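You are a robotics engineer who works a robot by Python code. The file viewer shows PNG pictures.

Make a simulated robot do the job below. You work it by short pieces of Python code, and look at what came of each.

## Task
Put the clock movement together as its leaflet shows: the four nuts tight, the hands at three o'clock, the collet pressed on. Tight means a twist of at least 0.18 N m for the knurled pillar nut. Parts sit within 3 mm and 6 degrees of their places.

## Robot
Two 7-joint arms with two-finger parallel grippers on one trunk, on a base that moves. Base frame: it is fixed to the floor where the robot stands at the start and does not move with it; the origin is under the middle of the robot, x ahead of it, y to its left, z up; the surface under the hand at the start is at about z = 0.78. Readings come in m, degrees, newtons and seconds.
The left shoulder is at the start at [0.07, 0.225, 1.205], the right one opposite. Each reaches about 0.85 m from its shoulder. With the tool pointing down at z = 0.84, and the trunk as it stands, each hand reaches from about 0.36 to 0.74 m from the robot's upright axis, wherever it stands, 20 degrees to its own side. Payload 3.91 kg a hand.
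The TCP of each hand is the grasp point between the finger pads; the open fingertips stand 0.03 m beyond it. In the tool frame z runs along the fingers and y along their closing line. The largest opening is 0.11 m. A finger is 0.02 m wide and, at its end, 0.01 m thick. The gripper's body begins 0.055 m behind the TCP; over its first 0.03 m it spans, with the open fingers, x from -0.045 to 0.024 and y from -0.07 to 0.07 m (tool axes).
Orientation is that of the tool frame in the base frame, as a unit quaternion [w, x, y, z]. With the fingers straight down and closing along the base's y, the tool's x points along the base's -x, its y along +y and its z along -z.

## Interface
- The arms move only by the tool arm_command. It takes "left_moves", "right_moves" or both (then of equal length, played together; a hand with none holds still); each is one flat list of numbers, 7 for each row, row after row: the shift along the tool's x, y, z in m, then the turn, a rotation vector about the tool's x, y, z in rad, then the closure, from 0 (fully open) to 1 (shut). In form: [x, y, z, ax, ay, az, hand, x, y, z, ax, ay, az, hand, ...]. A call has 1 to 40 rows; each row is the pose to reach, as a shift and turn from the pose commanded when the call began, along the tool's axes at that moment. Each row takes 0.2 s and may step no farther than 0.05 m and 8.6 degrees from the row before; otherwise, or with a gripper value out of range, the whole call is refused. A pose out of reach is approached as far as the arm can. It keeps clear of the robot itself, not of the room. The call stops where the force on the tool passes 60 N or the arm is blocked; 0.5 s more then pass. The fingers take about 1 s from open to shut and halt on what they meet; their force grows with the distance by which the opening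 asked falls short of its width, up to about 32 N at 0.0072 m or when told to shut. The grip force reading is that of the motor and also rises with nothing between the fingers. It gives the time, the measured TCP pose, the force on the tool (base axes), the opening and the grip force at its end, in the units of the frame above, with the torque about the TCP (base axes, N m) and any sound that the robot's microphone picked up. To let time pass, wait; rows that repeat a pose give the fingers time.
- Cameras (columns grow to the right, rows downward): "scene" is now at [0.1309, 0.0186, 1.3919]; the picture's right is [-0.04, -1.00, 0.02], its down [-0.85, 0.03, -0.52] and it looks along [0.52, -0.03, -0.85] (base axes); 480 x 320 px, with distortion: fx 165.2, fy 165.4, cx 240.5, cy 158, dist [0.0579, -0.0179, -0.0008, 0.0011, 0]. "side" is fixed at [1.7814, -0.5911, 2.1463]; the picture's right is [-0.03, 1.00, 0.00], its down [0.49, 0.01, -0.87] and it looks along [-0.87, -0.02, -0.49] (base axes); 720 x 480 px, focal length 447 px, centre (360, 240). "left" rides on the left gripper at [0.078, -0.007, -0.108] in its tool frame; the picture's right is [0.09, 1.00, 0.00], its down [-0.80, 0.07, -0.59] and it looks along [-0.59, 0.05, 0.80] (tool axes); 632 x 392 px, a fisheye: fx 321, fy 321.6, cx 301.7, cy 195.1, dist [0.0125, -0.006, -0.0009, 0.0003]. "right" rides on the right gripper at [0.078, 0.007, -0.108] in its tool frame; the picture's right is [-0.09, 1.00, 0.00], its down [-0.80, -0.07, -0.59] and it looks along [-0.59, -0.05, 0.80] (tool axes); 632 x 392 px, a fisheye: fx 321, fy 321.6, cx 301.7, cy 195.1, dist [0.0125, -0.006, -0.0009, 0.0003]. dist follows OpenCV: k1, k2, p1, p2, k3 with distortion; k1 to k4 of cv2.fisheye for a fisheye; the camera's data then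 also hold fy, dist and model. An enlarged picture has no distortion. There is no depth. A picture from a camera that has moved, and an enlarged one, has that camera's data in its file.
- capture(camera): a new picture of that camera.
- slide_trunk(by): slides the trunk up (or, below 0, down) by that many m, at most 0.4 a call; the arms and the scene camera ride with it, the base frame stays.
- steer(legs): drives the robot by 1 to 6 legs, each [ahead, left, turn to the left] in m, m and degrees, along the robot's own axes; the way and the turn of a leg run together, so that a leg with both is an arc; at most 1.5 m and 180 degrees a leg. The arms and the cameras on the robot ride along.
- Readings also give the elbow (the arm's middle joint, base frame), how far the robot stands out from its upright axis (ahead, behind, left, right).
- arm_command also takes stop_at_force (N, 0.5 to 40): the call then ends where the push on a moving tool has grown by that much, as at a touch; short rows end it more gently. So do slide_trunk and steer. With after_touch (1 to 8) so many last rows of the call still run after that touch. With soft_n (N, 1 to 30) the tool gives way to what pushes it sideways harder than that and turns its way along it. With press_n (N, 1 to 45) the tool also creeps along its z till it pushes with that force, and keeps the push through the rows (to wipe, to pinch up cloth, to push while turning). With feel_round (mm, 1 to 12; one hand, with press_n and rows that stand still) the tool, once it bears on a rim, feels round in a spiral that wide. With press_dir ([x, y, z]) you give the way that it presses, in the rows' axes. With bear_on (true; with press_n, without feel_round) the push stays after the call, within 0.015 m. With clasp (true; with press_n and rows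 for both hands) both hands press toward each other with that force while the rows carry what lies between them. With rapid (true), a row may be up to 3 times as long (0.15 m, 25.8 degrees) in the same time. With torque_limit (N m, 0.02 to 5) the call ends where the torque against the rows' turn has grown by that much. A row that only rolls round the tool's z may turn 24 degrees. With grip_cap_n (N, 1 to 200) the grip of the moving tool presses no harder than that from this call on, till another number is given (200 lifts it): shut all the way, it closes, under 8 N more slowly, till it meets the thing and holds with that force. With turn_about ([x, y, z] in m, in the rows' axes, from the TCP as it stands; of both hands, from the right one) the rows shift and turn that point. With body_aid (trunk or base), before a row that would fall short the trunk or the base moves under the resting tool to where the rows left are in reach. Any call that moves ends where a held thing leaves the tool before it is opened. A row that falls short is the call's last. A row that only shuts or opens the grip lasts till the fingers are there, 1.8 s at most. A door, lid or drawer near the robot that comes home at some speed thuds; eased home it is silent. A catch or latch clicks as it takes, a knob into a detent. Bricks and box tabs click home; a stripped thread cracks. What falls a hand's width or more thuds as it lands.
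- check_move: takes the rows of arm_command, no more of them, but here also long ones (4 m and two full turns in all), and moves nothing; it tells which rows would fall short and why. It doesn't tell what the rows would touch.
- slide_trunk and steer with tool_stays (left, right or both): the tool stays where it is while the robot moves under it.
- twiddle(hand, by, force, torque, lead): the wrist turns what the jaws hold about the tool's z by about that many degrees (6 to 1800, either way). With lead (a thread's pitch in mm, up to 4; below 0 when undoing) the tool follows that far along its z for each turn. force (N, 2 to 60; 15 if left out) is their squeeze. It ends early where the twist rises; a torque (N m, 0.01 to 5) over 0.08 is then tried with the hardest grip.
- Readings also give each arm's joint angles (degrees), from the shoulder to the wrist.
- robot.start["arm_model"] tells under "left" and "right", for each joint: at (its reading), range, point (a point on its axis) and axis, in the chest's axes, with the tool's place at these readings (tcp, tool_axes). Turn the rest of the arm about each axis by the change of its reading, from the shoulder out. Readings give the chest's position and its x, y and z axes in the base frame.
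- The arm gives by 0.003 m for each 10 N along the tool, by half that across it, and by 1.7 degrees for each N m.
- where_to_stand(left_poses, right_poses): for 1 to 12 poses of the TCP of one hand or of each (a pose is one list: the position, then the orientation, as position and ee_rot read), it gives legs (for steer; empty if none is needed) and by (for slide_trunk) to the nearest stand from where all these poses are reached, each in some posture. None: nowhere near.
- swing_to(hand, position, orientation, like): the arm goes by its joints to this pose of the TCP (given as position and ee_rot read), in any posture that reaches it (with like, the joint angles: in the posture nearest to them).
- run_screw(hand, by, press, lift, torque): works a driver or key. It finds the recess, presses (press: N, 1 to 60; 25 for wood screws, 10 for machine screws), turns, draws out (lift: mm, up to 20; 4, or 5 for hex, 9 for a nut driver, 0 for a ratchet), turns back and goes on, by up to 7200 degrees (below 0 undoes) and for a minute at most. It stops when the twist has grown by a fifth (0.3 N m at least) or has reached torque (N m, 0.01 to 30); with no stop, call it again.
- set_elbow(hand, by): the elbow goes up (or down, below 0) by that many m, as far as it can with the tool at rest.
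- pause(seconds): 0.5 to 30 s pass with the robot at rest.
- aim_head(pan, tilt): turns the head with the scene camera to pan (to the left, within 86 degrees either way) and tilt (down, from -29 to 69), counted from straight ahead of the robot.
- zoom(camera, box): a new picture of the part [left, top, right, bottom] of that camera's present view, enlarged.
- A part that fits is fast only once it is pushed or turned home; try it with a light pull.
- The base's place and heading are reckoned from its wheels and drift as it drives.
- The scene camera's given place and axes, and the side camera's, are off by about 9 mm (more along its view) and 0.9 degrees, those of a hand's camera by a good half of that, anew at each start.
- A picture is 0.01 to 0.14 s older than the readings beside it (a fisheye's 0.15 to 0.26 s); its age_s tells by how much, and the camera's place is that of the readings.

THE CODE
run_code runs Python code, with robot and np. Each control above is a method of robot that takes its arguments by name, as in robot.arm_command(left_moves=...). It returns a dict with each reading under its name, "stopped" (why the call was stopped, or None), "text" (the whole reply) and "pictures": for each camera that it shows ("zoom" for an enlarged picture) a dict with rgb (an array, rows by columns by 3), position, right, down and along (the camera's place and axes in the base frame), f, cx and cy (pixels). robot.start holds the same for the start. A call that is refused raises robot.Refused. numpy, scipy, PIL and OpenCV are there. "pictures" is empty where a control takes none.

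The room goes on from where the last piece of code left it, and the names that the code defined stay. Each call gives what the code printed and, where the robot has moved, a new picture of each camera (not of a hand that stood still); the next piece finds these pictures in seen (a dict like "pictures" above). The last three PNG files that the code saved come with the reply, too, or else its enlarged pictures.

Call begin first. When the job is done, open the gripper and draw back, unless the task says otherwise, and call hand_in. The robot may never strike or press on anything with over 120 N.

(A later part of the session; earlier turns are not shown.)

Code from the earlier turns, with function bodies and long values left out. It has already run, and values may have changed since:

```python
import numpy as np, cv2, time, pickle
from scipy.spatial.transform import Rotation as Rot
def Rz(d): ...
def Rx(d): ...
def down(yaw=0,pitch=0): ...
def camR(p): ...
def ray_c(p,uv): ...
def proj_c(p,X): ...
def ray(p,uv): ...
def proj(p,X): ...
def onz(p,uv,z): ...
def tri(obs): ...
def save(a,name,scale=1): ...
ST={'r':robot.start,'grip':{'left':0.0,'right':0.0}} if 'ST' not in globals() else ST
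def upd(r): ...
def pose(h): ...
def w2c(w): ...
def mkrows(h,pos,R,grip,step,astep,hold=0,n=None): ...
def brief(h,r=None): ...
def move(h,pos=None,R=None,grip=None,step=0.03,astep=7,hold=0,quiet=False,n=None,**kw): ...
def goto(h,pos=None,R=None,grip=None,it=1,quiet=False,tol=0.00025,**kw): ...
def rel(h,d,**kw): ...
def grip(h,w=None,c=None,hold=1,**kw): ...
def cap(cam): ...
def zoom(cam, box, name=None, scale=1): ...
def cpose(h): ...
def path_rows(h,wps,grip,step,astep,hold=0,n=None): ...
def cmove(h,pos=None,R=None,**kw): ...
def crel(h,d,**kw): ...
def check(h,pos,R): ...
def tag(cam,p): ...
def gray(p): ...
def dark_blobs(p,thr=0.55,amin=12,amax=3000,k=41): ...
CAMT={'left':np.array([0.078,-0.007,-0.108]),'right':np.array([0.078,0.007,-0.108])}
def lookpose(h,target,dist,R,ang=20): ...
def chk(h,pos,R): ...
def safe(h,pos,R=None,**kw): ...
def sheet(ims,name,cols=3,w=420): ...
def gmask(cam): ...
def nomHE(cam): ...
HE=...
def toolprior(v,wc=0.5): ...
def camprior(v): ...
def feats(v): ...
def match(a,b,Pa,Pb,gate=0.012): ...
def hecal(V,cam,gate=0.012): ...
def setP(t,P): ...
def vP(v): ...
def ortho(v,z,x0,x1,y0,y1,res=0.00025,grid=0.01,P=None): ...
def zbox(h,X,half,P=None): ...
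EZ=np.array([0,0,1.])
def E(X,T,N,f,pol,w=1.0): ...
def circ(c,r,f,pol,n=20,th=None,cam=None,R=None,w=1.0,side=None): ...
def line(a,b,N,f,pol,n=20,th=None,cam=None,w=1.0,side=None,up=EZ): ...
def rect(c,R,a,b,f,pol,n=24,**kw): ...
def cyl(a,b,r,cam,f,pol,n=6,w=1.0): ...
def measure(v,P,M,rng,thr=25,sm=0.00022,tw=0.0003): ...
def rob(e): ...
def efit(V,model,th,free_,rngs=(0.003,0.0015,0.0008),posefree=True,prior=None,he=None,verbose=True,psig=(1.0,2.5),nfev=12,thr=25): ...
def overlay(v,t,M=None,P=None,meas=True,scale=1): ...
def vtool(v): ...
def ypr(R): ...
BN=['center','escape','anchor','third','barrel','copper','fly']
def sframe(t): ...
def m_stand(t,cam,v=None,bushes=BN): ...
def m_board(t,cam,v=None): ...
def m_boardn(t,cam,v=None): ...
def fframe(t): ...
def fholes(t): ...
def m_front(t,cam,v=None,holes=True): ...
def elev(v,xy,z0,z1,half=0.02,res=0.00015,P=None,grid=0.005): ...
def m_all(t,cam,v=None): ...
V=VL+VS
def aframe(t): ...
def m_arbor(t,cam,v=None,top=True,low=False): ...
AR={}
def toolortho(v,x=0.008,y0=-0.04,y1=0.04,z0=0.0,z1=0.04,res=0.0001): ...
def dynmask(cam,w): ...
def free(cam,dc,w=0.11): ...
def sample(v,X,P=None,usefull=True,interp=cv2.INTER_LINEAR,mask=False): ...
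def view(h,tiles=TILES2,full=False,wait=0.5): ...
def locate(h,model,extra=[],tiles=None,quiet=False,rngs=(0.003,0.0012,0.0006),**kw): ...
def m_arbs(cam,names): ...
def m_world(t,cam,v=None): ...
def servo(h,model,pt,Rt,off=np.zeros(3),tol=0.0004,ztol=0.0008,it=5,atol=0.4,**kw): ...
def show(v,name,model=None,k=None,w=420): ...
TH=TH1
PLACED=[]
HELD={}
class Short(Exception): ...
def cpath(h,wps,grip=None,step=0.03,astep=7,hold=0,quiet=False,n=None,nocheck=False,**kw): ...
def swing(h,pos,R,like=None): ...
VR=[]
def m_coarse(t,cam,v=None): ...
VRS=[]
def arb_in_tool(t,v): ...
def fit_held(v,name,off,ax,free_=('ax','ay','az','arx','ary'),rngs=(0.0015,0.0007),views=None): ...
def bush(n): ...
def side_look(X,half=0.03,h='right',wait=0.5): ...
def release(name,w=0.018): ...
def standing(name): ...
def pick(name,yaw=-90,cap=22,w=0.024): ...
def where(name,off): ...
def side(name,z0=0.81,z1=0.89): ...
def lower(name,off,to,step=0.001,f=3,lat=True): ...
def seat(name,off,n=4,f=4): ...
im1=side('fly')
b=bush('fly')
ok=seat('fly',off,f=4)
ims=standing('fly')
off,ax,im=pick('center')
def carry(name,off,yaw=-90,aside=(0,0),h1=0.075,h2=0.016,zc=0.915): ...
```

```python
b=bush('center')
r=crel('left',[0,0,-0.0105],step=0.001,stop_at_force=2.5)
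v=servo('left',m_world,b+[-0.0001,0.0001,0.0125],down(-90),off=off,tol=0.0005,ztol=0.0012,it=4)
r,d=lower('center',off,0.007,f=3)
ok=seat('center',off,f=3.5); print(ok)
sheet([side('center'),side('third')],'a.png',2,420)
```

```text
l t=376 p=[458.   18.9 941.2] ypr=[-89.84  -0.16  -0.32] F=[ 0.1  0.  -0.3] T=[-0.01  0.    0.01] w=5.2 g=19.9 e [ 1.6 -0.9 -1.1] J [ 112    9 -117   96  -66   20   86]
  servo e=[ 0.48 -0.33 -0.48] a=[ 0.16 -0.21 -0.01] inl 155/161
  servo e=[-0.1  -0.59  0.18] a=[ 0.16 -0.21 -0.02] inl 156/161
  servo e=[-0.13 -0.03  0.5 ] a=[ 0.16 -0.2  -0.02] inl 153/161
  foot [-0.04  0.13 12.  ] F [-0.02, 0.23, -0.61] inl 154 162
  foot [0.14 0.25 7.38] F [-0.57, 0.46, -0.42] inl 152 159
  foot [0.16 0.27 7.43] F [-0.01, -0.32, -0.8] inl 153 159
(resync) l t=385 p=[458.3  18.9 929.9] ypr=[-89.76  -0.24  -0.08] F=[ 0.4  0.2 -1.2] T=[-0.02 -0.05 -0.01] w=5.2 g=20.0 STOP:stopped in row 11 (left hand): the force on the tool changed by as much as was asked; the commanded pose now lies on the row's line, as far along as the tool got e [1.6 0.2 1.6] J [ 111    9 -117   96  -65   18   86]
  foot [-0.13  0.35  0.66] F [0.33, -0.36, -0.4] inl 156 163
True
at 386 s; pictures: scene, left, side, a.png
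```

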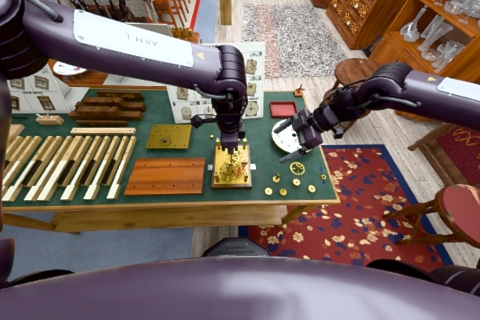

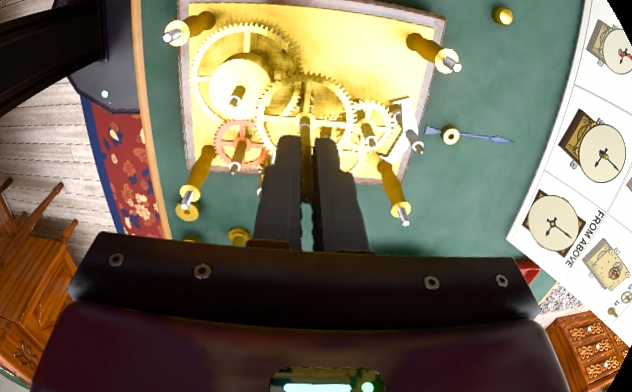

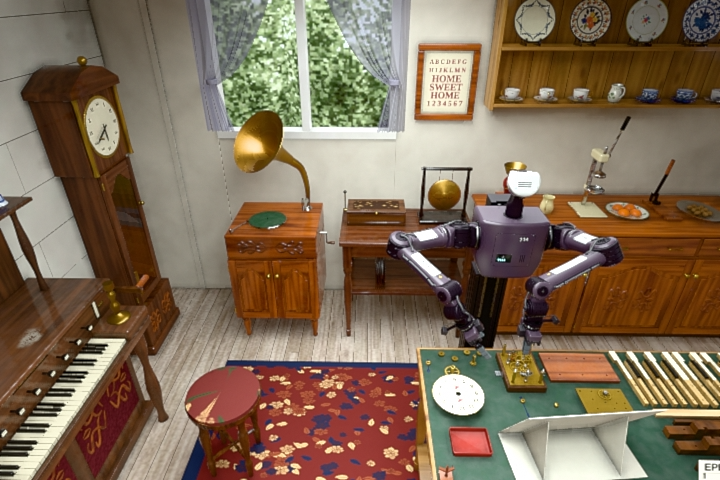

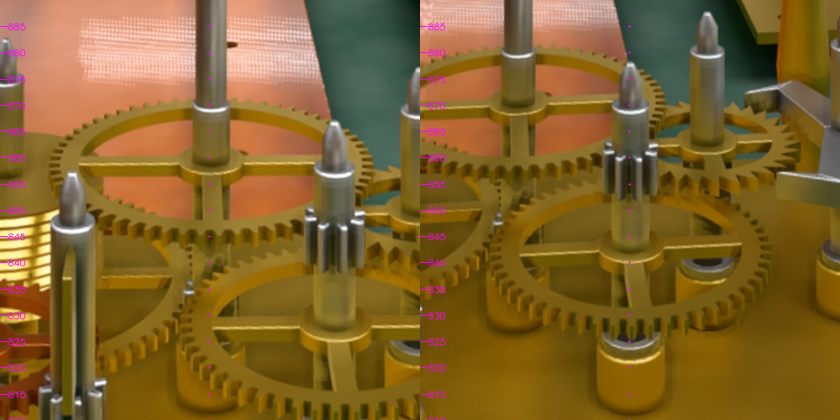

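```python
release('center',0.02)
R=down(-15,-5); pos=lookpose('left',(0.457,0.018,0.86),0.29,R,ang=18); print(pos)
cpath('left',[(cpose('left')[0]+[0,0,0.01],None),(pos,R)])
va=locate('left',m_world,extra=[zbox('left',(0.43,0.0,0.87),0.045),zbox('left',(0.50,0.0,0.87),0.045)],tiles=[[40,0,230,240],[200,0,410,210],[380,0,570,240]])
vo=locate('right',m_world,extra=[zbox('right',(0.43,0.0,0.87),0.045),zbox('right',(0.50,0.0,0.87),0.045)])
for n in BN:
    b=bush(n); t=dict(AR[n]); t.update(ax=b[0]*1e3,ay=b[1]*1e3,az=b[2]*1e3+0.3,arx=0,ary=0); W=[dict(va),dict(vo)]
    t=efit(W,lambda t,c,v:m_arbor(t,c),t,['ax','ay','az','arx','ary'],rngs=(0.0015,0.0007),posefree=False,prior=dict(ax=0.2,ay=0.2,az=0.3,arx=2,ary=2),verbose=False)
    c,Ra=aframe(t); print(n,'foot',np.round((c-b)*1e3,2),'top',np.round((c+Ra[:,2]*0.05-b)*1e3,2),[(w['nin'],w['nall']) for w in W])
sheet([t['rgb'][::-1,::-1] for t in va['tiles'][3:]],'a.png',2,450)
R=down(-75,-62); pos=lookpose('left',(0.607,0.30,0.795),0.30,R,ang=17); print(pos, pos+R@CAMT['left'])
pickle.dump((TH,HE,AR),open('state.pkl','wb'))
```

```text
l t=387 p=[457.2  18.5 928.4] ypr=[-89.76   0.24  -0.08] F=[ 0.1  0.5 -0.3] T=[0.04 0.   0.  ] w=20.2 g=0.0
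l t=389 p=[458.2  19.3 981.2] ypr=[-89.84   0.    -0.16] F=[0.3 0.3 0. ] T=[ 0.02  0.01 -0.03] w=20.2 g=0.0 e [-0.1  0.4  0.3] J [ 116   10 -114   96  -69   23   85]
[0.4335 0.0315 1.0262]
l t=393 p=[ 433.1   31.  1025.4] ypr=[-15.07  -4.98  -0.04] F=[-0.3 -0.2  0.2] T=[-0.01  0.03  0.01] w=20.2 g=0.0 e [-0.4 -0.5 -0.8] J [ 120   17 -107  107  -74   20  164]
  vis p=[ 432.7    31.81 1025.94] ypr=[-15.21  -4.91  -0.04] inl 359/387 sd=[0.13 0.13 0.13] vs cmd [-0.8  0.3 -0.2]
  vis p=[ 459.25 -155.7   951.46] ypr=[ 90.07 -37.98   0.21] inl 300/321 sd=[0.15 0.18 0.14] vs cmd [-4.8  2.7 -1.4]
center foot [0.05 0.09 0.42] top [ 0.09  0.14 50.42] [(72, 76), (63, 65)]
escape foot [-0.02 -0.04  0.43] top [ 0.26 -0.24 50.43] [(27, 34), (37, 42)]
anchor foot [-0.03  0.01  0.3 ] top [ 0.4   0.09 50.3 ] [(15, 20), (14, 18)]
third foot [-0.04  0.03  0.19] top [ 0.03  0.31 50.19] [(31, 36), (24, 29)]
barrel foot [0.12 0.17 0.31] top [ 0.15  0.3  50.31] [(63, 68), (40, 51)]
copper foot [0.07 0.12 0.17] top [ 0.19  0.27 50.17] [(52, 56), (36, 42)]
fly foot [0.02 0.02 0.3 ] top [ 0.09  0.03 50.3 ] [(15, 20), (19, 20)]
[0.5717 0.4588 0.8704] [0.5308 0.5845 0.8522]
at 394 s; pictures: scene, left, side, a.png
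```

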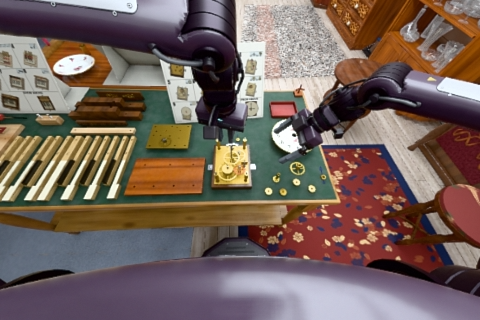

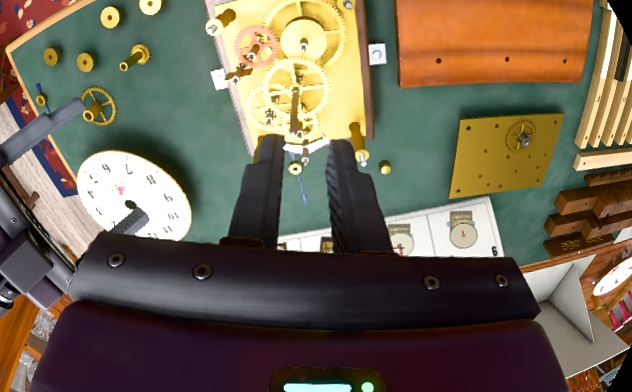

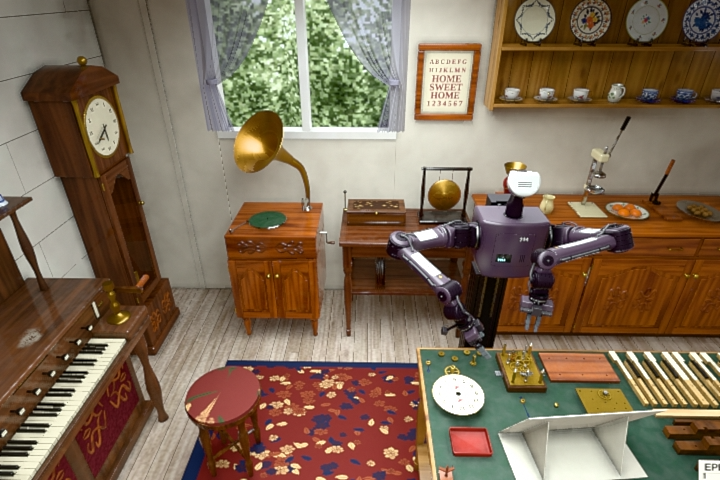

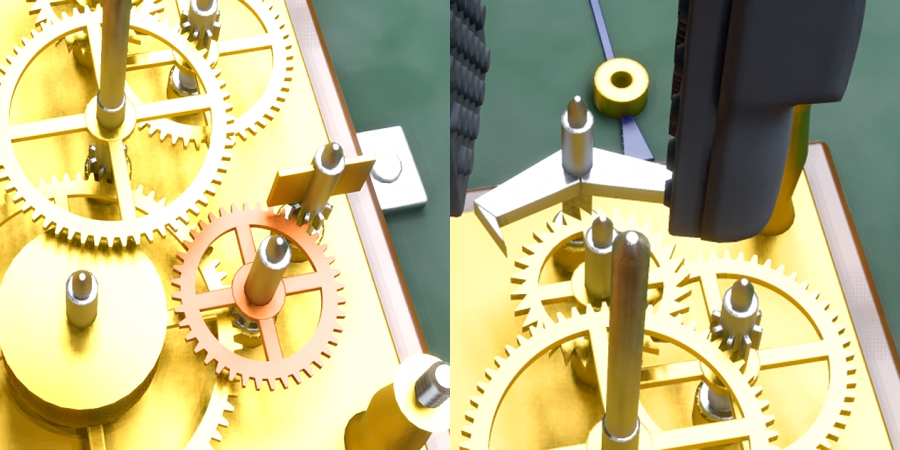

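```python
z1=zoom('right',zbox('right',(0.607,0.26,0.795),0.09,vP(vo)))
R=down(-70,-55); pos=lookpose('left',(0.607,0.29,0.795),0.30,R,ang=17); print(pos, pos+R@CAMT['left'])
cpath('left',[([0.47,0.25,1.03],down(-50,-10)),([0.54,0.43,0.98],down(-70,-40))],grip=0.3)
cmove('left',pos,R,step=0.015)
vu=locate('left',m_world,extra=[zbox('left',(0.607,0.33,0.795),0.085),zbox('left',(0.577,0.30,0.81),0.025)])
sheet([z1['rgb'][::-1,::-1]]+[t['rgb'][::-1,::-1] for t in vu['tiles'][3:]],'a.png',3,520)
```

```text
[0.5616 0.4353 0.8897] [0.5094 0.5581 0.8877]
l t=398 p=[539.7 429.7 976.9] ypr=[-70.04 -39.61   0.08] F=[-0.5 -0.1  0.1] T=[0.01 0.03 0.02] w=77.3 g=0.2 e [-0.3 -0.3 -3.1] J [ 115   70 -125   74  -59   46   34]
l t=400 p=[561.2 435.2 887.6] ypr=[-70.09 -54.95  -0.17] F=[-0.6  0.4  0.2] T=[-0.01  0.01 -0.01] w=77.3 g=0.1 e [-0.4 -0.1 -2.1] J [  86   65 -114   58  -34   62   37]
  vis p=[561.78 435.3  888.08] ypr=[-70.09 -54.87  -0.09] inl 333/348 sd=[0.14 0.1  0.11] vs cmd [ 0.2 -0.  -1.6]
at 400 s; pictures: scene, left, side, a.png
```

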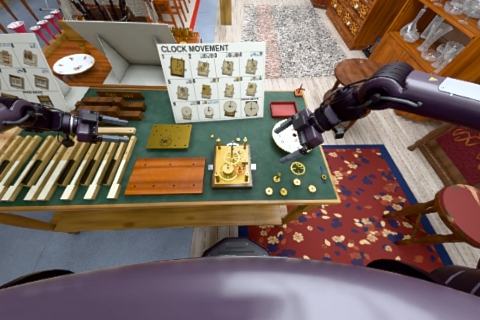

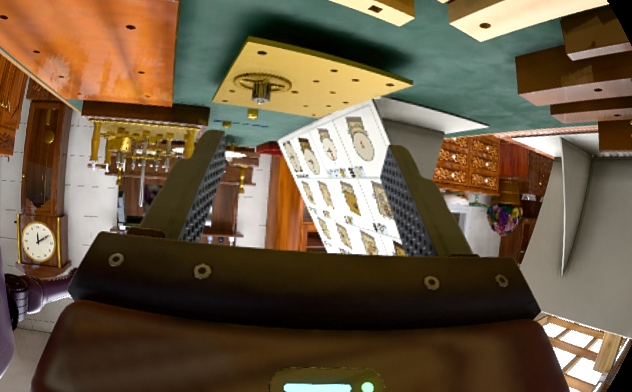

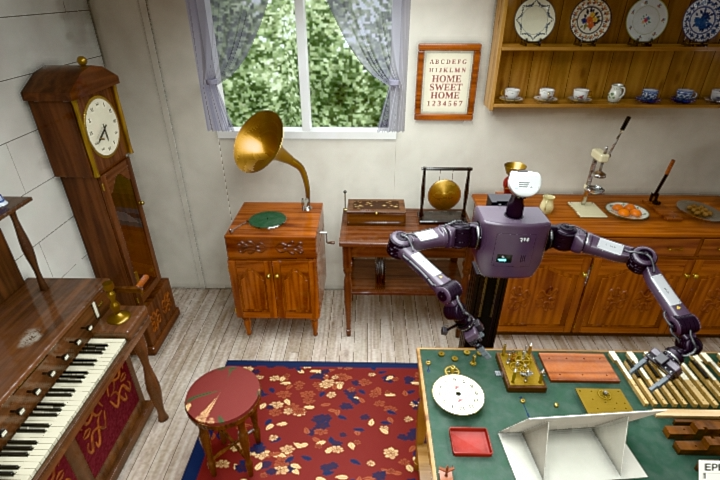

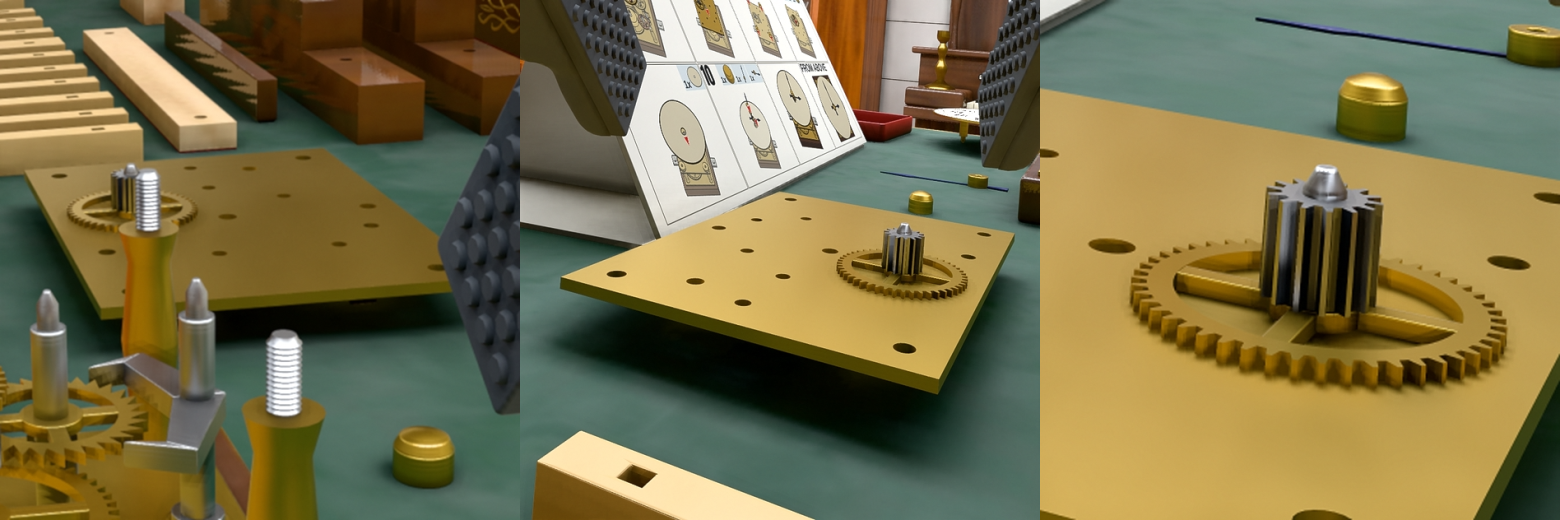

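```python
def m_min(t,cam,v=None):
    c,R=fframe(t); q=c+R@np.array([t['mx'],t['my'],0])*1e-3; u=R[:,2]*1e-3
    return np.vstack([circ(q+u*t['mh'],t['mri']*1e-3,4,0,40,R=R,cam=cam,side='far',w=0.7),circ(q+u*t['mh'],t['mri']*1e-3,4,0,40,R=R,cam=cam,side='near',w=0.7)])
TH.update(mx=12.8,my=34.7,mh=3.5,mri=19)
sheet([ortho(V[2],0.8045,0.543,0.603,0.271,0.331,0.00012),ortho(V[2],0.819,0.543,0.603,0.271,0.331,0.00012),elev(vu,(0.5728,0.301),0.78,0.83,0.03,0.00012),elev(vu,(0.5427,0.3735),0.775,0.825,0.03,0.00012)],'a.png',4,400)
t=efit([dict(v) for v in V[:5]+[vu]],m_min,TH,['mx','my','mh','mri'],rngs=(0.0015,0.0007),posefree=False)
```

```text
mx=12.00(0.04) my=33.96(0.04) mh=2.78(0.07) mri=19.15(0.03) | inl ['33/33', '36/36', '36/36', '36/36', '36/36', '26/30'] med 0.040
at 400 s; pictures: a.png
```

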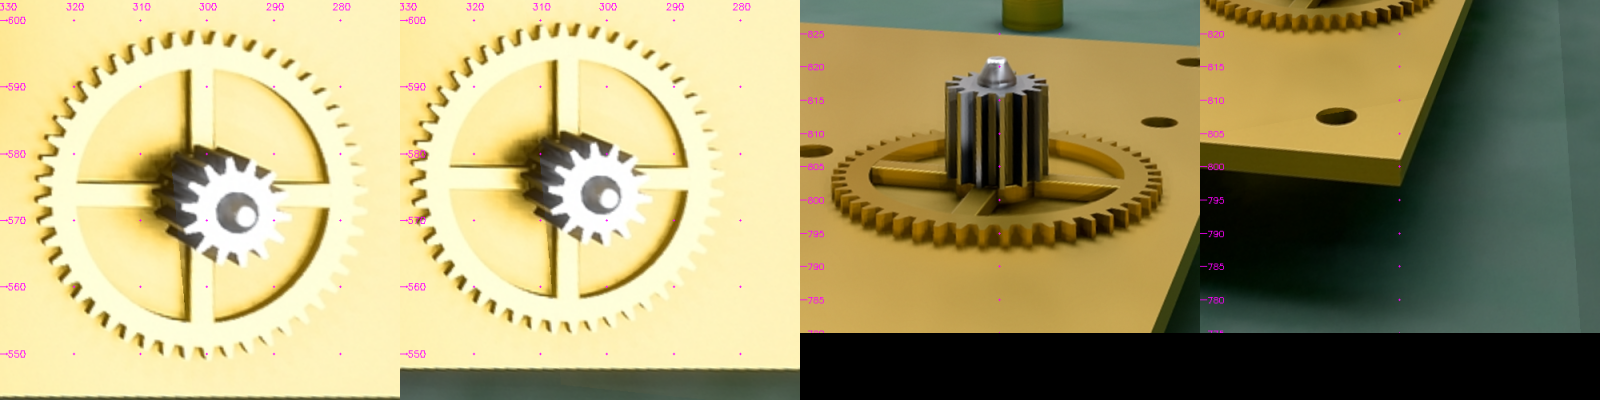

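```python
TH.update(mx=12.0,my=34.0,mh=2.8,mri=19.15)
c,Rf=fframe(TH); pin=c+Rf@np.array([0.012,0.034,0]); Rt=down(-109.5); print(pin)
g=pin+[0,0,0.0028+0.030]
cpath('left',[([0.55,0.42,0.96],down(-75,-35)),([0.565,0.32,0.95],Rt),(g+[0,0,0.03],Rt)],grip=w2c(0.028),step=0.02)
def m_w2(t,cam,v=None): return np.vstack([m_world(t,cam),m_min(t,cam)])
v=servo('left',m_w2,g+[0,0,0.03],Rt,tol=0.001,ztol=0.002,it=3)
crel('left',np.array([0,0,-0.026])+0.5*v['e'],step=0.004,stop_at_force=4)
v=servo('left',m_w2,g+[0,0,0.003],Rt,tol=0.0005,ztol=0.001,it=6,extra=[[240,70,370,200]])
crel('left',[0,0,-0.006],step=0.0005,stop_at_force=2.5)
v=locate('left',m_w2,extra=[[240,70,370,200]]); print((v['p']-g)*1e3,ST['r']['left_mean force'])
show(v,'a.png',m_w2,k=[1,3],w=450)
```

```text
[0.5735 0.3004 0.8011]
l t=404 p=[572.2 300.6 862.9] ypr=[-109.38   -0.09   -0.07] F=[ 0.1  0.2 -0.6] T=[0.01 0.03 0.02] w=28.3 g=0.1 e [-1.3  0.2 -1. ] J [ 101   36 -125   73  -65   16   19]
  servo e=[1.09 0.36 0.34] a=[ 0.06 -0.1   0.1 ] inl 235/236
  servo e=[-0.17  0.05  0.38] a=[ 0.04 -0.11  0.1 ] inl 232/233
l t=408 p=[575.1 301.2 838.2] ypr=[-109.38   -0.25   -0.04] F=[ 0.1 -0.6  0.8] T=[ 0.04  0.03 -0.03] w=28.3 g=0.0 e [ 0.6  0.4 -0.2] J [  97   35 -124   70  -64   14   18]
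  servo e=[-0.97 -0.57 -1.07] a=[ 0.08 -0.1   0.11] inl 198/199
  servo e=[ 0.69  0.07 -0.28] a=[ 0.08 -0.09  0.09] inl 197/199
  servo e=[ 0.69  0.05 -0.27] a=[ 0.08 -0.1   0.1 ] inl 197/199
  servo e=[-0.59 -0.17  0.72] a=[ 0.08 -0.1   0.11] inl 193/196
  servo e=[-0.01  0.39 -0.56] a=[ 0.08 -0.09  0.09] inl 199/199
(resync) l t=414 p=[574.3 300.2 832.6] ypr=[-109.38   -0.25   -0.04] F=[0.3 1.5 0.6] T=[-0.01  0.    0.  ] w=28.3 g=0.1 STOP:stopped in row 9 (left hand): the force on the tool changed by as much as was asked; the commanded pose now lies on the row's line, as far along as the tool got e [0.1 0.  1.1] J [  97   35 -124   70  -64   14   18]
  vis p=[573.69 299.73 833.67] ypr=[-109.6    -0.11   -0.06] inl 187/189 sd=[0.09 0.15 0.1 ] vs cmd [-0.6 -0.5  0.1]
[ 0.1855 -0.69   -0.2235] [0.24, -0.03, 0.07]
at 415 s; pictures: scene, left, side, a.png
```

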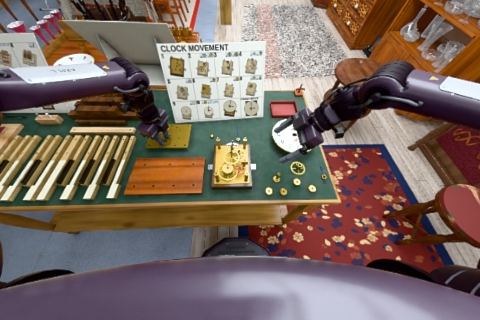

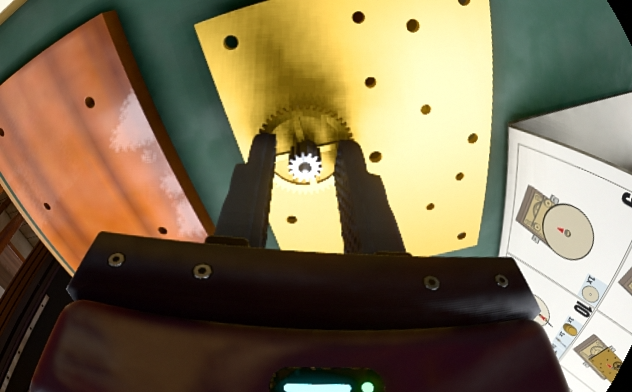

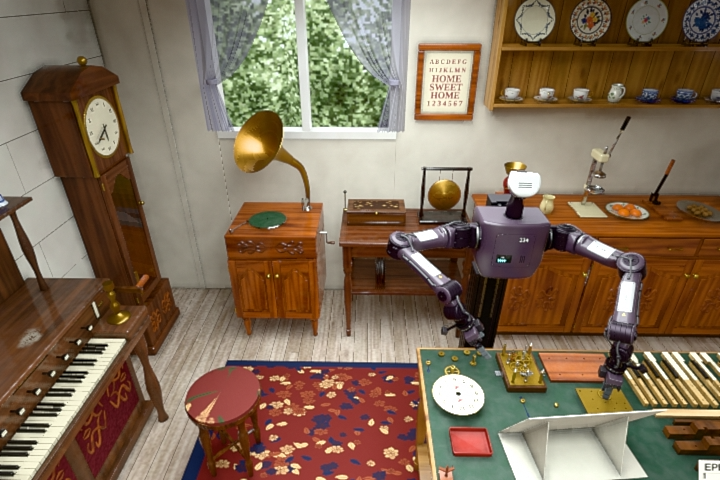

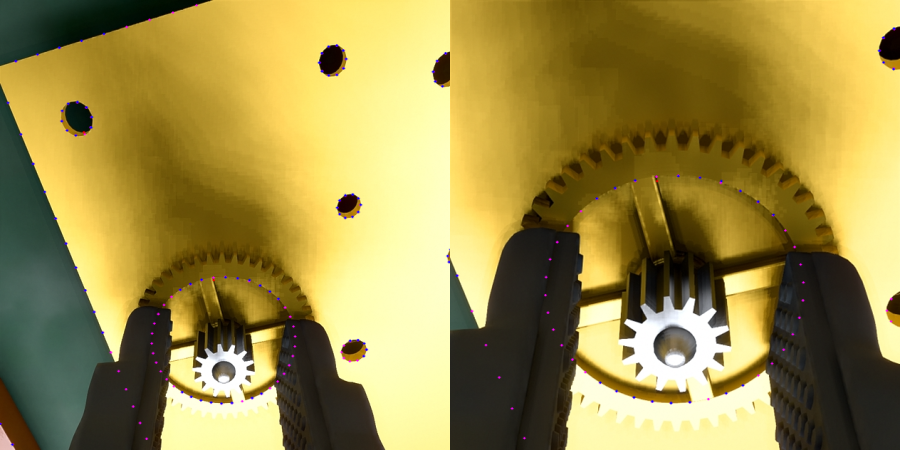

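```python
grip('left',c=1.0,grip_cap_n=200,hold=4)
HELD['left']='front'
def m_fr(t,cam,v=None): return np.vstack([m_front(t,cam),m_min(t,cam)])
def setF(t,c,R):
    t=dict(t); e=Rot.from_matrix(R).as_euler('zxy',degrees=True); t.update(fx=c[0]*1e3,fy=c[1]*1e3,fz=c[2]*1e3,fyaw=e[0],frx=e[1],fry=e[2]); return t
def plate_in_hand(v,rel,rngs=(0.003,0.0012,0.0006)):
    t=setF(TH,v['p']+v['R']@rel[0],v['R']@rel[1]); w=dict(v)
    t=efit([w],m_fr,t,['fx','fy','fz','fyaw','frx','fry'],rngs=rngs,posefree=False,verbose=False); c,R=fframe(t)
    rel=(v['R'].T@(c-v['p']),v['R'].T@R); v['mf']=w['m']
    print('  plate c',np.round(c*1e3,2),'yaw,rx,ry',np.round([t['fyaw'],t['frx'],t['fry']],2),'| in hand',np.round(rel[0]*1e3,2),np.round(np.degrees(Rot.from_matrix(rel[1]@REL0[1].T).as_rotvec()),2),'inl',w['nin'],w['nall'])
    return rel,t
c,Rf=fframe(TH); REL0=(v['R'].T@(c-v['p']),v['R'].T@Rf); print(REL0[0]*1e3)
v=locate('left',m_world,rngs=(0.002,0.001)); rel,tf=plate_in_hand(v,REL0)
for dz in (0.002,0.002,0.003):
    crel('left',[0,0,dz],step=0.0007,quiet=True); r=upd(robot.pause(seconds=1.0)); print(r['left_mean force'],r['left_torque'],r['left_width'],r['left_grasp_force'])
    v=locate('left',m_world,rngs=(0.002,0.001),wait=0); rel,tf=plate_in_hand(v,rel,(0.005,0.002,0.0008))
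```

```text
l t=417 p=[573.7 299.3 833.3] ypr=[-109.38   -0.19   -0.13] F=[-1.2  0.3  0.8] T=[0.04 0.09 0.05] w=11.8 g=31.9
[ 0.6745 35.6846 32.5365]
  vis p=[573.92 300.41 833.98] ypr=[-109.52   -0.12   -0.08] inl 37/37 sd=[0.24 0.57 0.93] vs cmd [-0.4  0.2  0.4]
  plate c [607.99 288.44 801.24] yaw,rx,ry [89.9   0.06 -0.13] | in hand [ 0.17 36.16 32.69] [-0.12  0.11  0.06] inl 157 157
[0.72, -0.29, -5.11] [-0.01, 0.04, -0.01] 0.0118 31.9
  vis p=[573.84 300.79 834.95] ypr=[-109.57   -0.12   -0.05] inl 38/38 sd=[0.24 0.56 0.93] vs cmd [-0.5  0.6 -0.6]
  plate c [607.84 288.64 802.1 ] yaw,rx,ry [89.6   0.09 -0.  ] | in hand [ 0.   36.13 32.82] [0.04 0.08 0.3 ] inl 153 155
[0.04, 0.16, -7.56] [0.09, 0.22, 0.01] 0.0118 32.2
  vis p=[574.08 300.01 837.75] ypr=[-109.58   -0.05   -0.32] inl 40/40 sd=[0.23 0.56 0.93] vs cmd [-0.2 -0.2  0.1]
  plate c [607.76 287.7  804.32] yaw,rx,ry [89.2   0.34  0.79] | in hand [-0.29 36.04 33.23] [ 0.61 -0.01  0.7 ] inl 154 157
[-0.19, 0.06, -7.62] [0.1, 0.22, -0.01] 0.0118 32.1
  vis p=[574.46 300.37 839.51] ypr=[-109.58   -0.04   -0.3 ] inl 40/40 sd=[0.23 0.57 0.93] vs cmd [ 0.2  0.2 -1.1]
  plate c [608.13 288.04 806.07] yaw,rx,ry [89.18  0.35  0.79] | in hand [-0.31 36.03 33.25] [ 0.63 -0.01  0.72] inl 154 157
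at 423 s; pictures: scene, left, side, 1331_zoom.png, 1332_zoom.png, 1333_zoom.png
```

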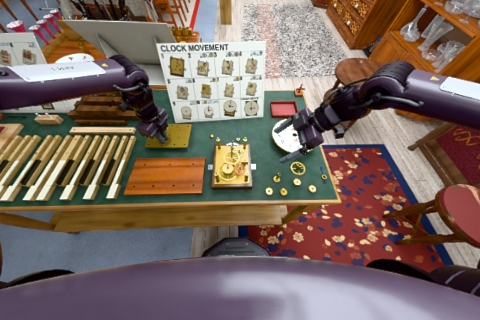

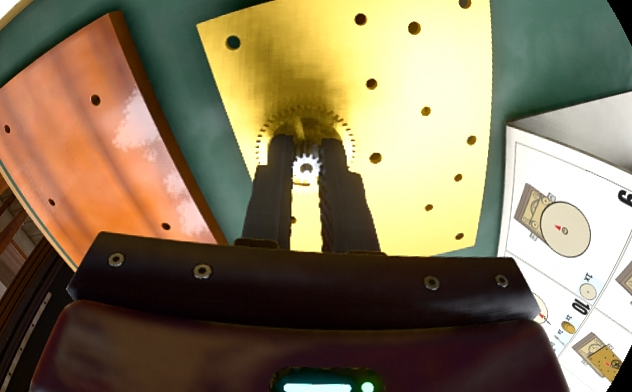

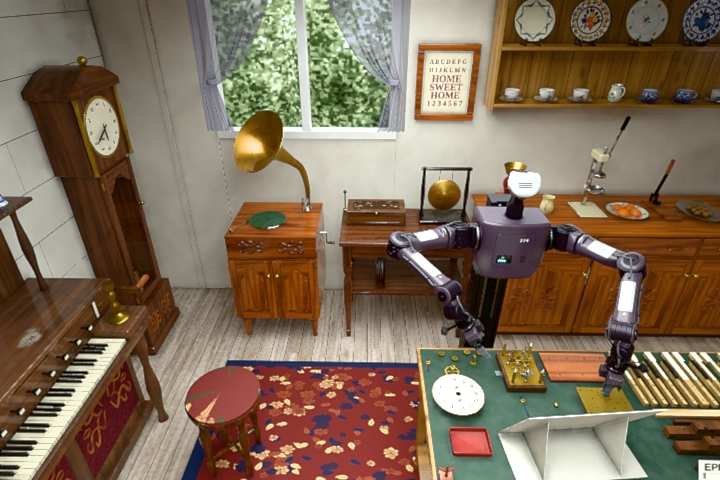

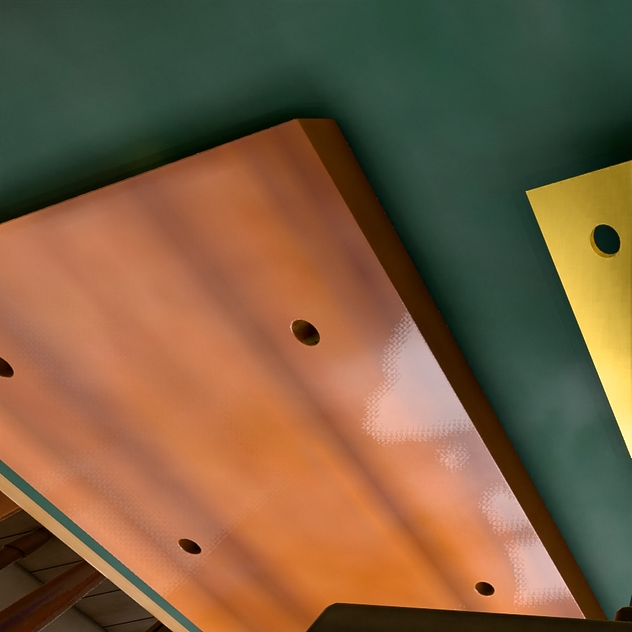

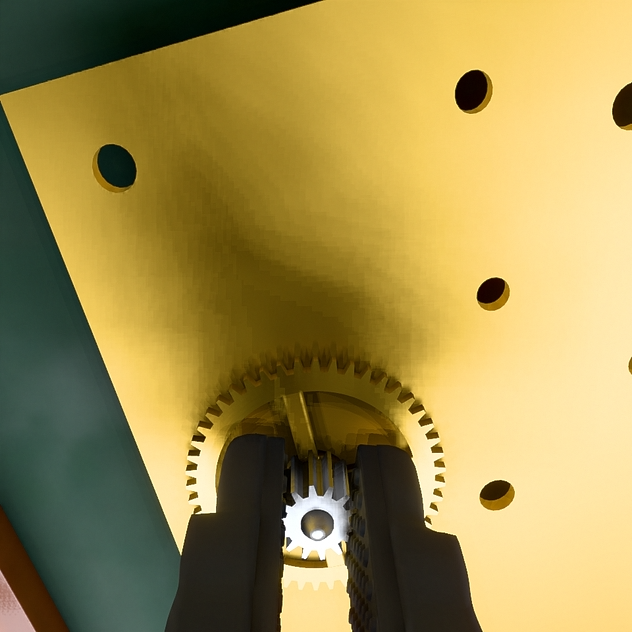

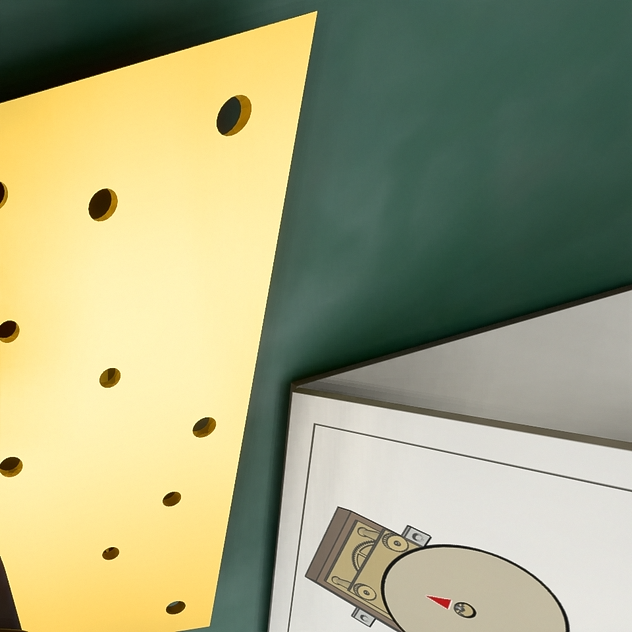

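```python
upd(robot.pause(seconds=10))
v=locate('left',m_world,rngs=(0.002,0.001),wait=0); rel,tf=plate_in_hand(v,rel,(0.005,0.002,0.0008))
sheet([ortho(VR[k],0.789,0.33,0.49,-0.36,-0.08,0.0004) for k in (8,7)],'a.png',2,700)
sheet([ortho(VR[k],0.785,0.54,0.68,-0.05,0.15,0.0003) for k in (1,2)],'b.png',2,600)
sheet([ortho(VR[k],0.81,0.49,0.69,-0.35,-0.15,0.0004) for k in (9,0)],'c.png',2,500)
```

```text
vis p=[574.45 300.38 839.49] ypr=[-109.58   -0.03   -0.3 ] inl 40/40 sd=[0.23 0.57 0.93] vs cmd [ 0.2  0.2 -1.1]
  plate c [608.09 287.98 806.01] yaw,rx,ry [89.1   0.35  0.85] | in hand [-0.39 36.02 33.29] [ 0.68 -0.04  0.8 ] inl 153 157
at 433 s; pictures: scene, side, a.png, b.png, c.png
```

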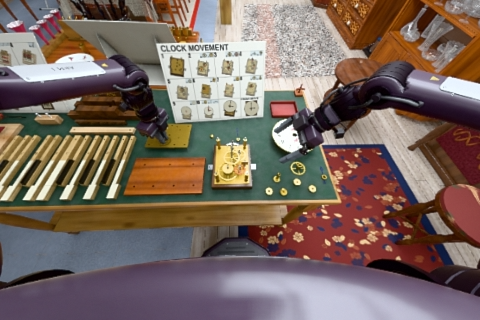

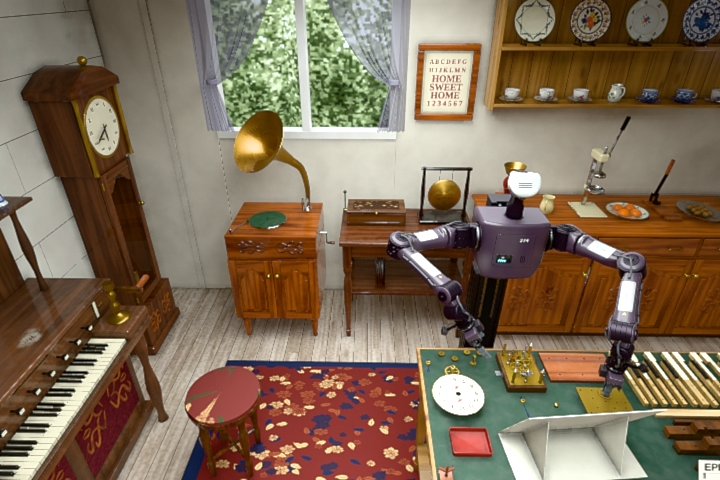

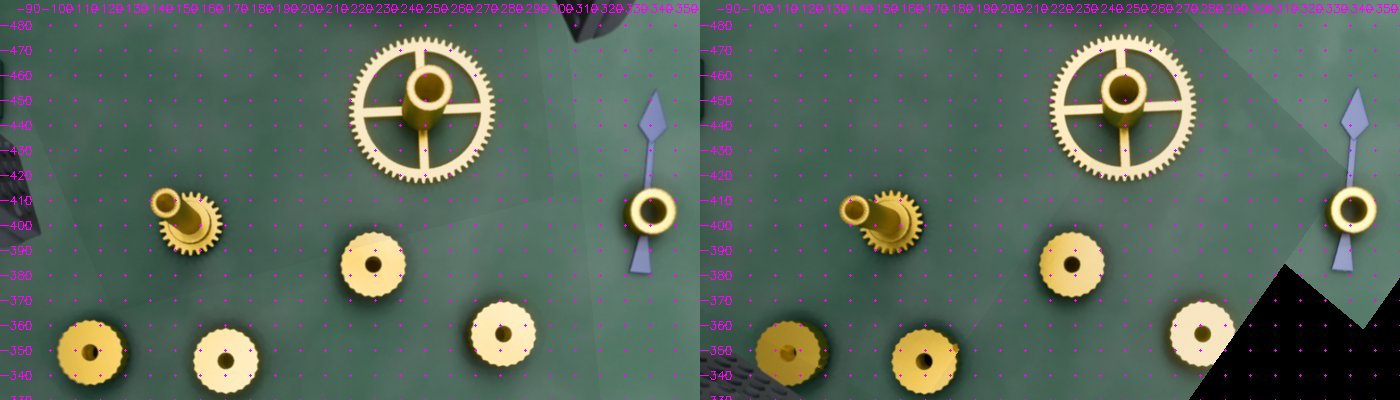

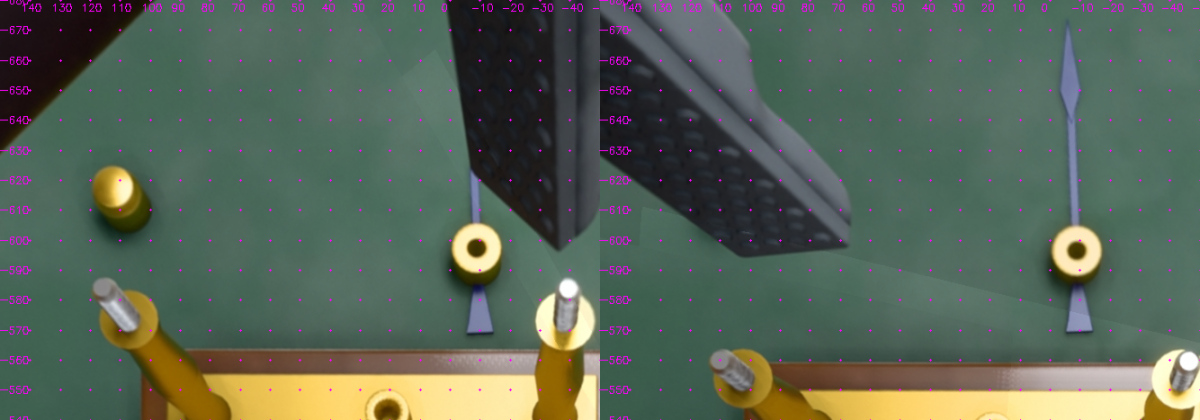

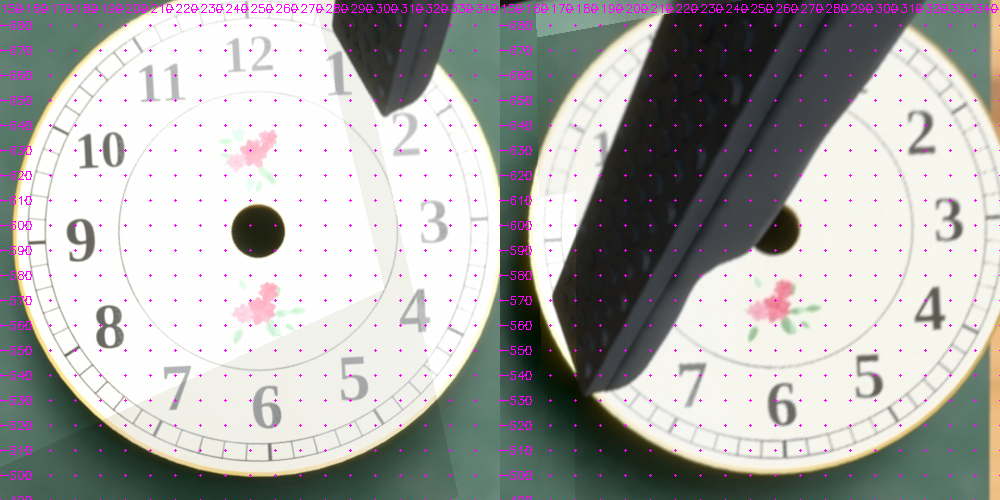

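```python
_=efit(VRS,m_all,TH,[],rngs=(0.003,0.0012))
print(tri([(setP(VR[9]['full'],vP(VR[9])),proj(setP(VR[9]['full'],vP(VR[9])),[0.598,-0.253,0.81])[0]),(setP(VR[0]['full'],vP(VR[0])),proj(setP(VR[0]['full'],vP(VR[0])),[0.598,-0.259,0.81])[0])]))
vo=ST['vright']
ims=[elev(VRS[1],xy,0.772,0.842,0.02,0.00015) for xy in [(0.3845,-0.229),(0.401,-0.156),(0.4465,-0.249)]]+[elev(VRS[0],(0.4465,-0.249),0.772,0.842,0.02,0.00015),elev(vu,(0.6095,0.108),0.772,0.842,0.02,0.00015),elev(vu,(0.594,-0.009),0.772,0.842,0.02,0.00015)]
sheet(ims,'a.png',6,260)
sheet([ortho(V[k],0.795,0.34,0.51,0.12,0.41,0.0005,P=None) for k in (4,)]+[ortho(VR[8],0.78,0.30,0.50,-0.40,-0.05,0.0006)],'b.png',2,580)
```

```text
| inl ['139/186', '200/248'] med 0.140
(array([ 0.5923, -0.2532,  0.8201]), array([0.0005, 0.0005]))
at 433 s; pictures: a.png, b.png
```

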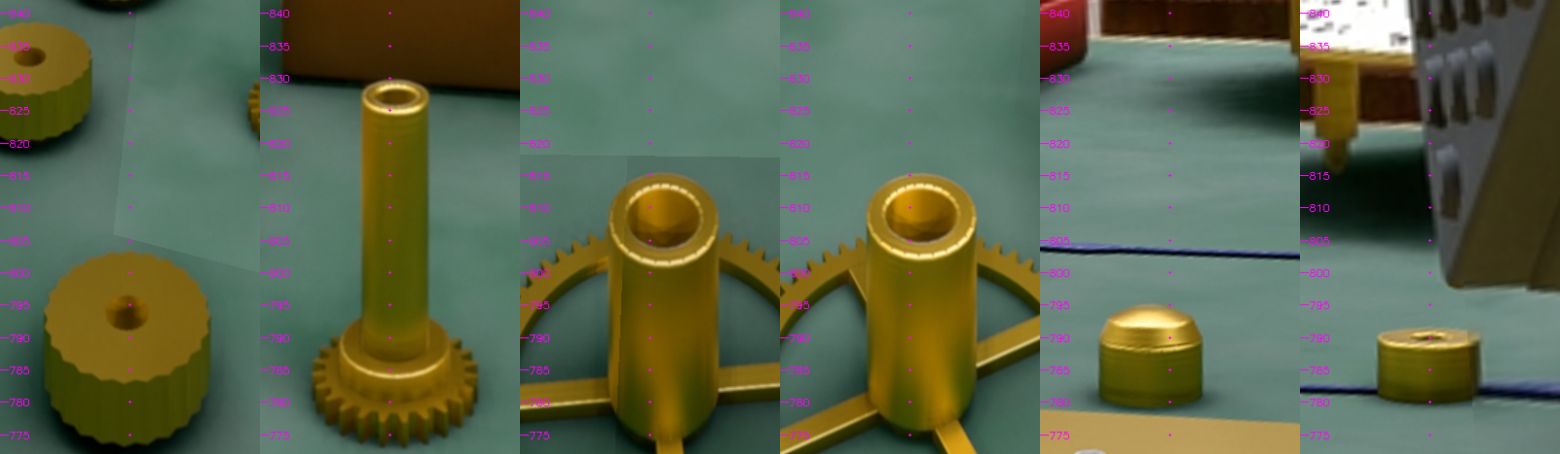

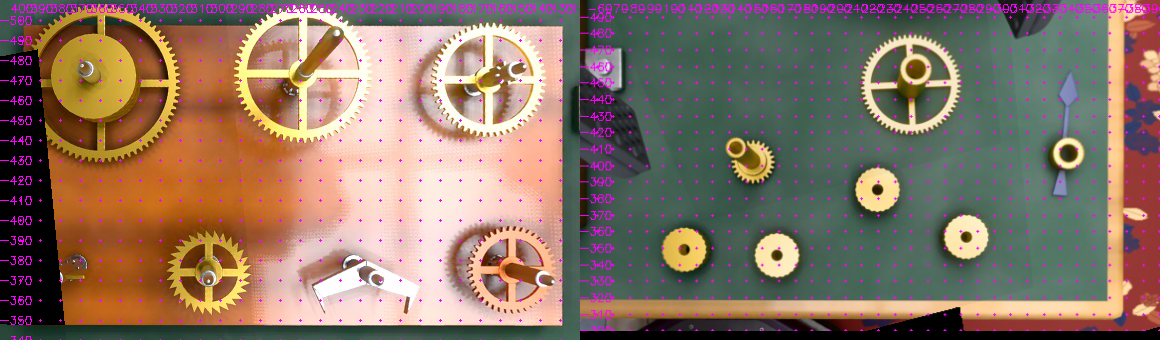

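```python
lib11=r'''
def P3(t,k,z=None): return np.array([t[k+'X'],t[k+'Y'],t[k+'Z'] if z is None else z])*1e-3
def m_part(t,k,cam,c=None,R=None):
    """c: centre of the top face"""
    R=np.eye(3) if R is None else R; u=R[:,2]*1e-3
    if k.startswith('nut'):
        c=P3(t,k,t['nutZ']) if c is None else c
        return np.vstack([circ(c,t['nutr']*1e-3,1,1,36,R=R,cam=cam,side='far'),circ(c,t['nutr']*1e-3,0,1,36,R=R,cam=cam,side='near',w=0.5),circ(c,t['nuth']*1e-3,0,-1,12,R=R)])
    c=P3(t,k) if c is None else c
    if k=='hw': return np.vstack([circ(c-u*t['hwh'],t['hwri']*1e-3,1,-1,40,R=R,cam=cam,side='near'),circ(c-u*t['hwh'],t['hwri']*1e-3,0,-1,40,R=R,cam=cam,side='far',w=0.4),circ(c,t['hwr']*1e-3,0,1,16,R=R),circ(c,t['hwb']*1e-3,0,-1,16,R=R),cyl(c-u*3,c-u*20,t['hwr']*1e-3,cam,4,0,5,w=0.5)])
    if k=='can': return np.vstack([circ(c,t['canr']*1e-3,0,1,14,R=R),circ(c,t['canb']*1e-3,0,-1,12,R=R),cyl(c-u*3,c-u*32,t['canr']*1e-3,cam,4,0,8)])
    if k in('hh','mh'): return np.vstack([circ(c,t[k+'r']*1e-3,0,1,20,R=R),circ(c,t[k+'b']*1e-3,0,-1,14,R=R)])
    if k=='col': return np.vstack([circ(c-u*4.5,t['colr']*1e-3,1,1,20,R=R,cam=cam,side='far',w=0.5),circ(c-u*t['colh'],t['colr']*1e-3,1,1,20,R=R,cam=cam,side='near',w=0.5),cyl(c-u*5,c-u*12,t['colr']*1e-3,cam,1,1,4)])
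    if k=='dial': return np.vstack([circ(c,t['dialr']*1e-3,3,1,72,R=R),circ(c,t['dialb']*1e-3,3,-1,20,R=R)])
def m_table(t,cam):
    z=t['tz']*1e-3; R=Rz(t['tyaw']); c=np.array([t['tx'],t['ty'],0])*1e-3+EZ*z
    return np.vstack([line(c+R@[0,0.01,0],c+R@[0,0.80,0],R@[-1,0,0],2,-1,90,w=0.6),line(c+R@[0.01,0,0],c+R@[0.45,0,0],R@[0,-1,0],2,-1,50,w=0.6)])
SM=['nut0','nut1','nut2','nut3','hw','can','hh','mh','col','dial']
def m_small(t,cam,v=None): return np.vstack([m_part(t,k,cam) for k in SM if k not in PLACED and k not in HELD.values()]+[m_table(t,cam)])
'''
open('lib11.py','w').write(lib11); exec(lib11)
TH.update(tx=318.5,ty=-366.5,tz=781,tyaw=0,nutZ=793,nutr=12.6,nuth=3.1,nut0X=349,nut0Y=-114.8,nut1X=346,nut1Y=-169.5,nut2X=384,nut2Y=-228.3,nut3X=356.5,nut3Y=-280.7,
 hwX=447.5,hwY=-249.8,hwZ=808.5,hwh=25,hwri=23.8,hwr=8.3,hwb=5.8,canX=401,canY=-157,canZ=827,canr=5.1,canb=3.4,hhX=405.5,hhY=-341,hhZ=790,hhr=9,hhb=5.4,mhX=594.5,mhY=-9,mhZ=790,mhr=8,mhb=3.2,
 colX=611,colY=109.5,colZ=794.5,colr=8,colh=13.5,dialX=592.3,dialY=-253.2,dialZ=820,dialr=92.5,dialb=10.2)
W=VR+VRS+[V[k] for k in (9,10,11,12,13)]+[vu,va]
t0=time.time()
for k in SM:
    fr=[k+'X',k+'Y']+([k+'Z'] if not k.startswith('nut') else [])+{'hw':['hwh','hwri','hwr','hwb'],'can':['canr','canb'],'hh':['hhr','hhb'],'mh':['mhr','mhb'],'col':['colr'],'dial':['dialr','dialb'],'nut2':['nutZ','nutr','nuth']}.get(k,[])
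    TH=efit([dict(v) for v in W],lambda t,c,v:m_part(t,k,c),TH,fr,rngs=(0.002,0.001) if k!='dial' else (0.004,0.002,0.001),posefree=False,verbose=False)
    print(k,{a:round(float(TH[a]),2) for a in fr})
TH=efit([dict(v) for v in W],lambda t,c,v:m_table(t,c),TH,['tx','ty','tz','tyaw'],rngs=(0.002,0.001),posefree=False)
print(time.time()-t0)
```

```text
nut0 {'nut0X': 349.04, 'nut0Y': -117.39}
nut1 {'nut1X': 345.82, 'nut1Y': -170.88}
nut2 {'nut2X': 384.05, 'nut2Y': -229.61, 'nutZ': 794.1, 'nutr': 12.48, 'nuth': 3.29}
nut3 {'nut3X': 356.72, 'nut3Y': -280.91}
hw {'hwX': 448.3, 'hwY': -249.69, 'hwZ': 809.06, 'hwh': 25.31, 'hwri': 24.09, 'hwr': 8.43, 'hwb': 5.48}
can {'canX': 401.56, 'canY': -155.91, 'canZ': 826.84, 'canr': 5.11, 'canb': 3.26}
hh {'hhX': 405.66, 'hhY': -340.42, 'hhZ': 791.1, 'hhr': 8.99, 'hhb': 5.36}
mh {'mhX': 594.42, 'mhY': -8.97, 'mhZ': 789.79, 'mhr': 8.01, 'mhb': 3.07}
col {'colX': 612.44, 'colY': 109.13, 'colZ': 794.75, 'colr': 7.76}
dial {'dialX': 593.36, 'dialY': -253.23, 'dialZ': 819.12, 'dialr': 94.37, 'dialb': 10.42}
tx=318.18(0.06) ty=-367.91(0.11) tz=781.41(0.09) tyaw=-0.15(0.01) | inl ['32/55', '43/43', '17/17', '20/23', '31/31', '37/37', '23/36', '35/51', '72/72', '34/43', '69/96', '70/70', '19/19', '16/17', '35/36', '42/42', '18/27', '31/31', '16/35'] med 0.106
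19.029842138290405
at 433 s; pictures: none, as the robot has not moved
```

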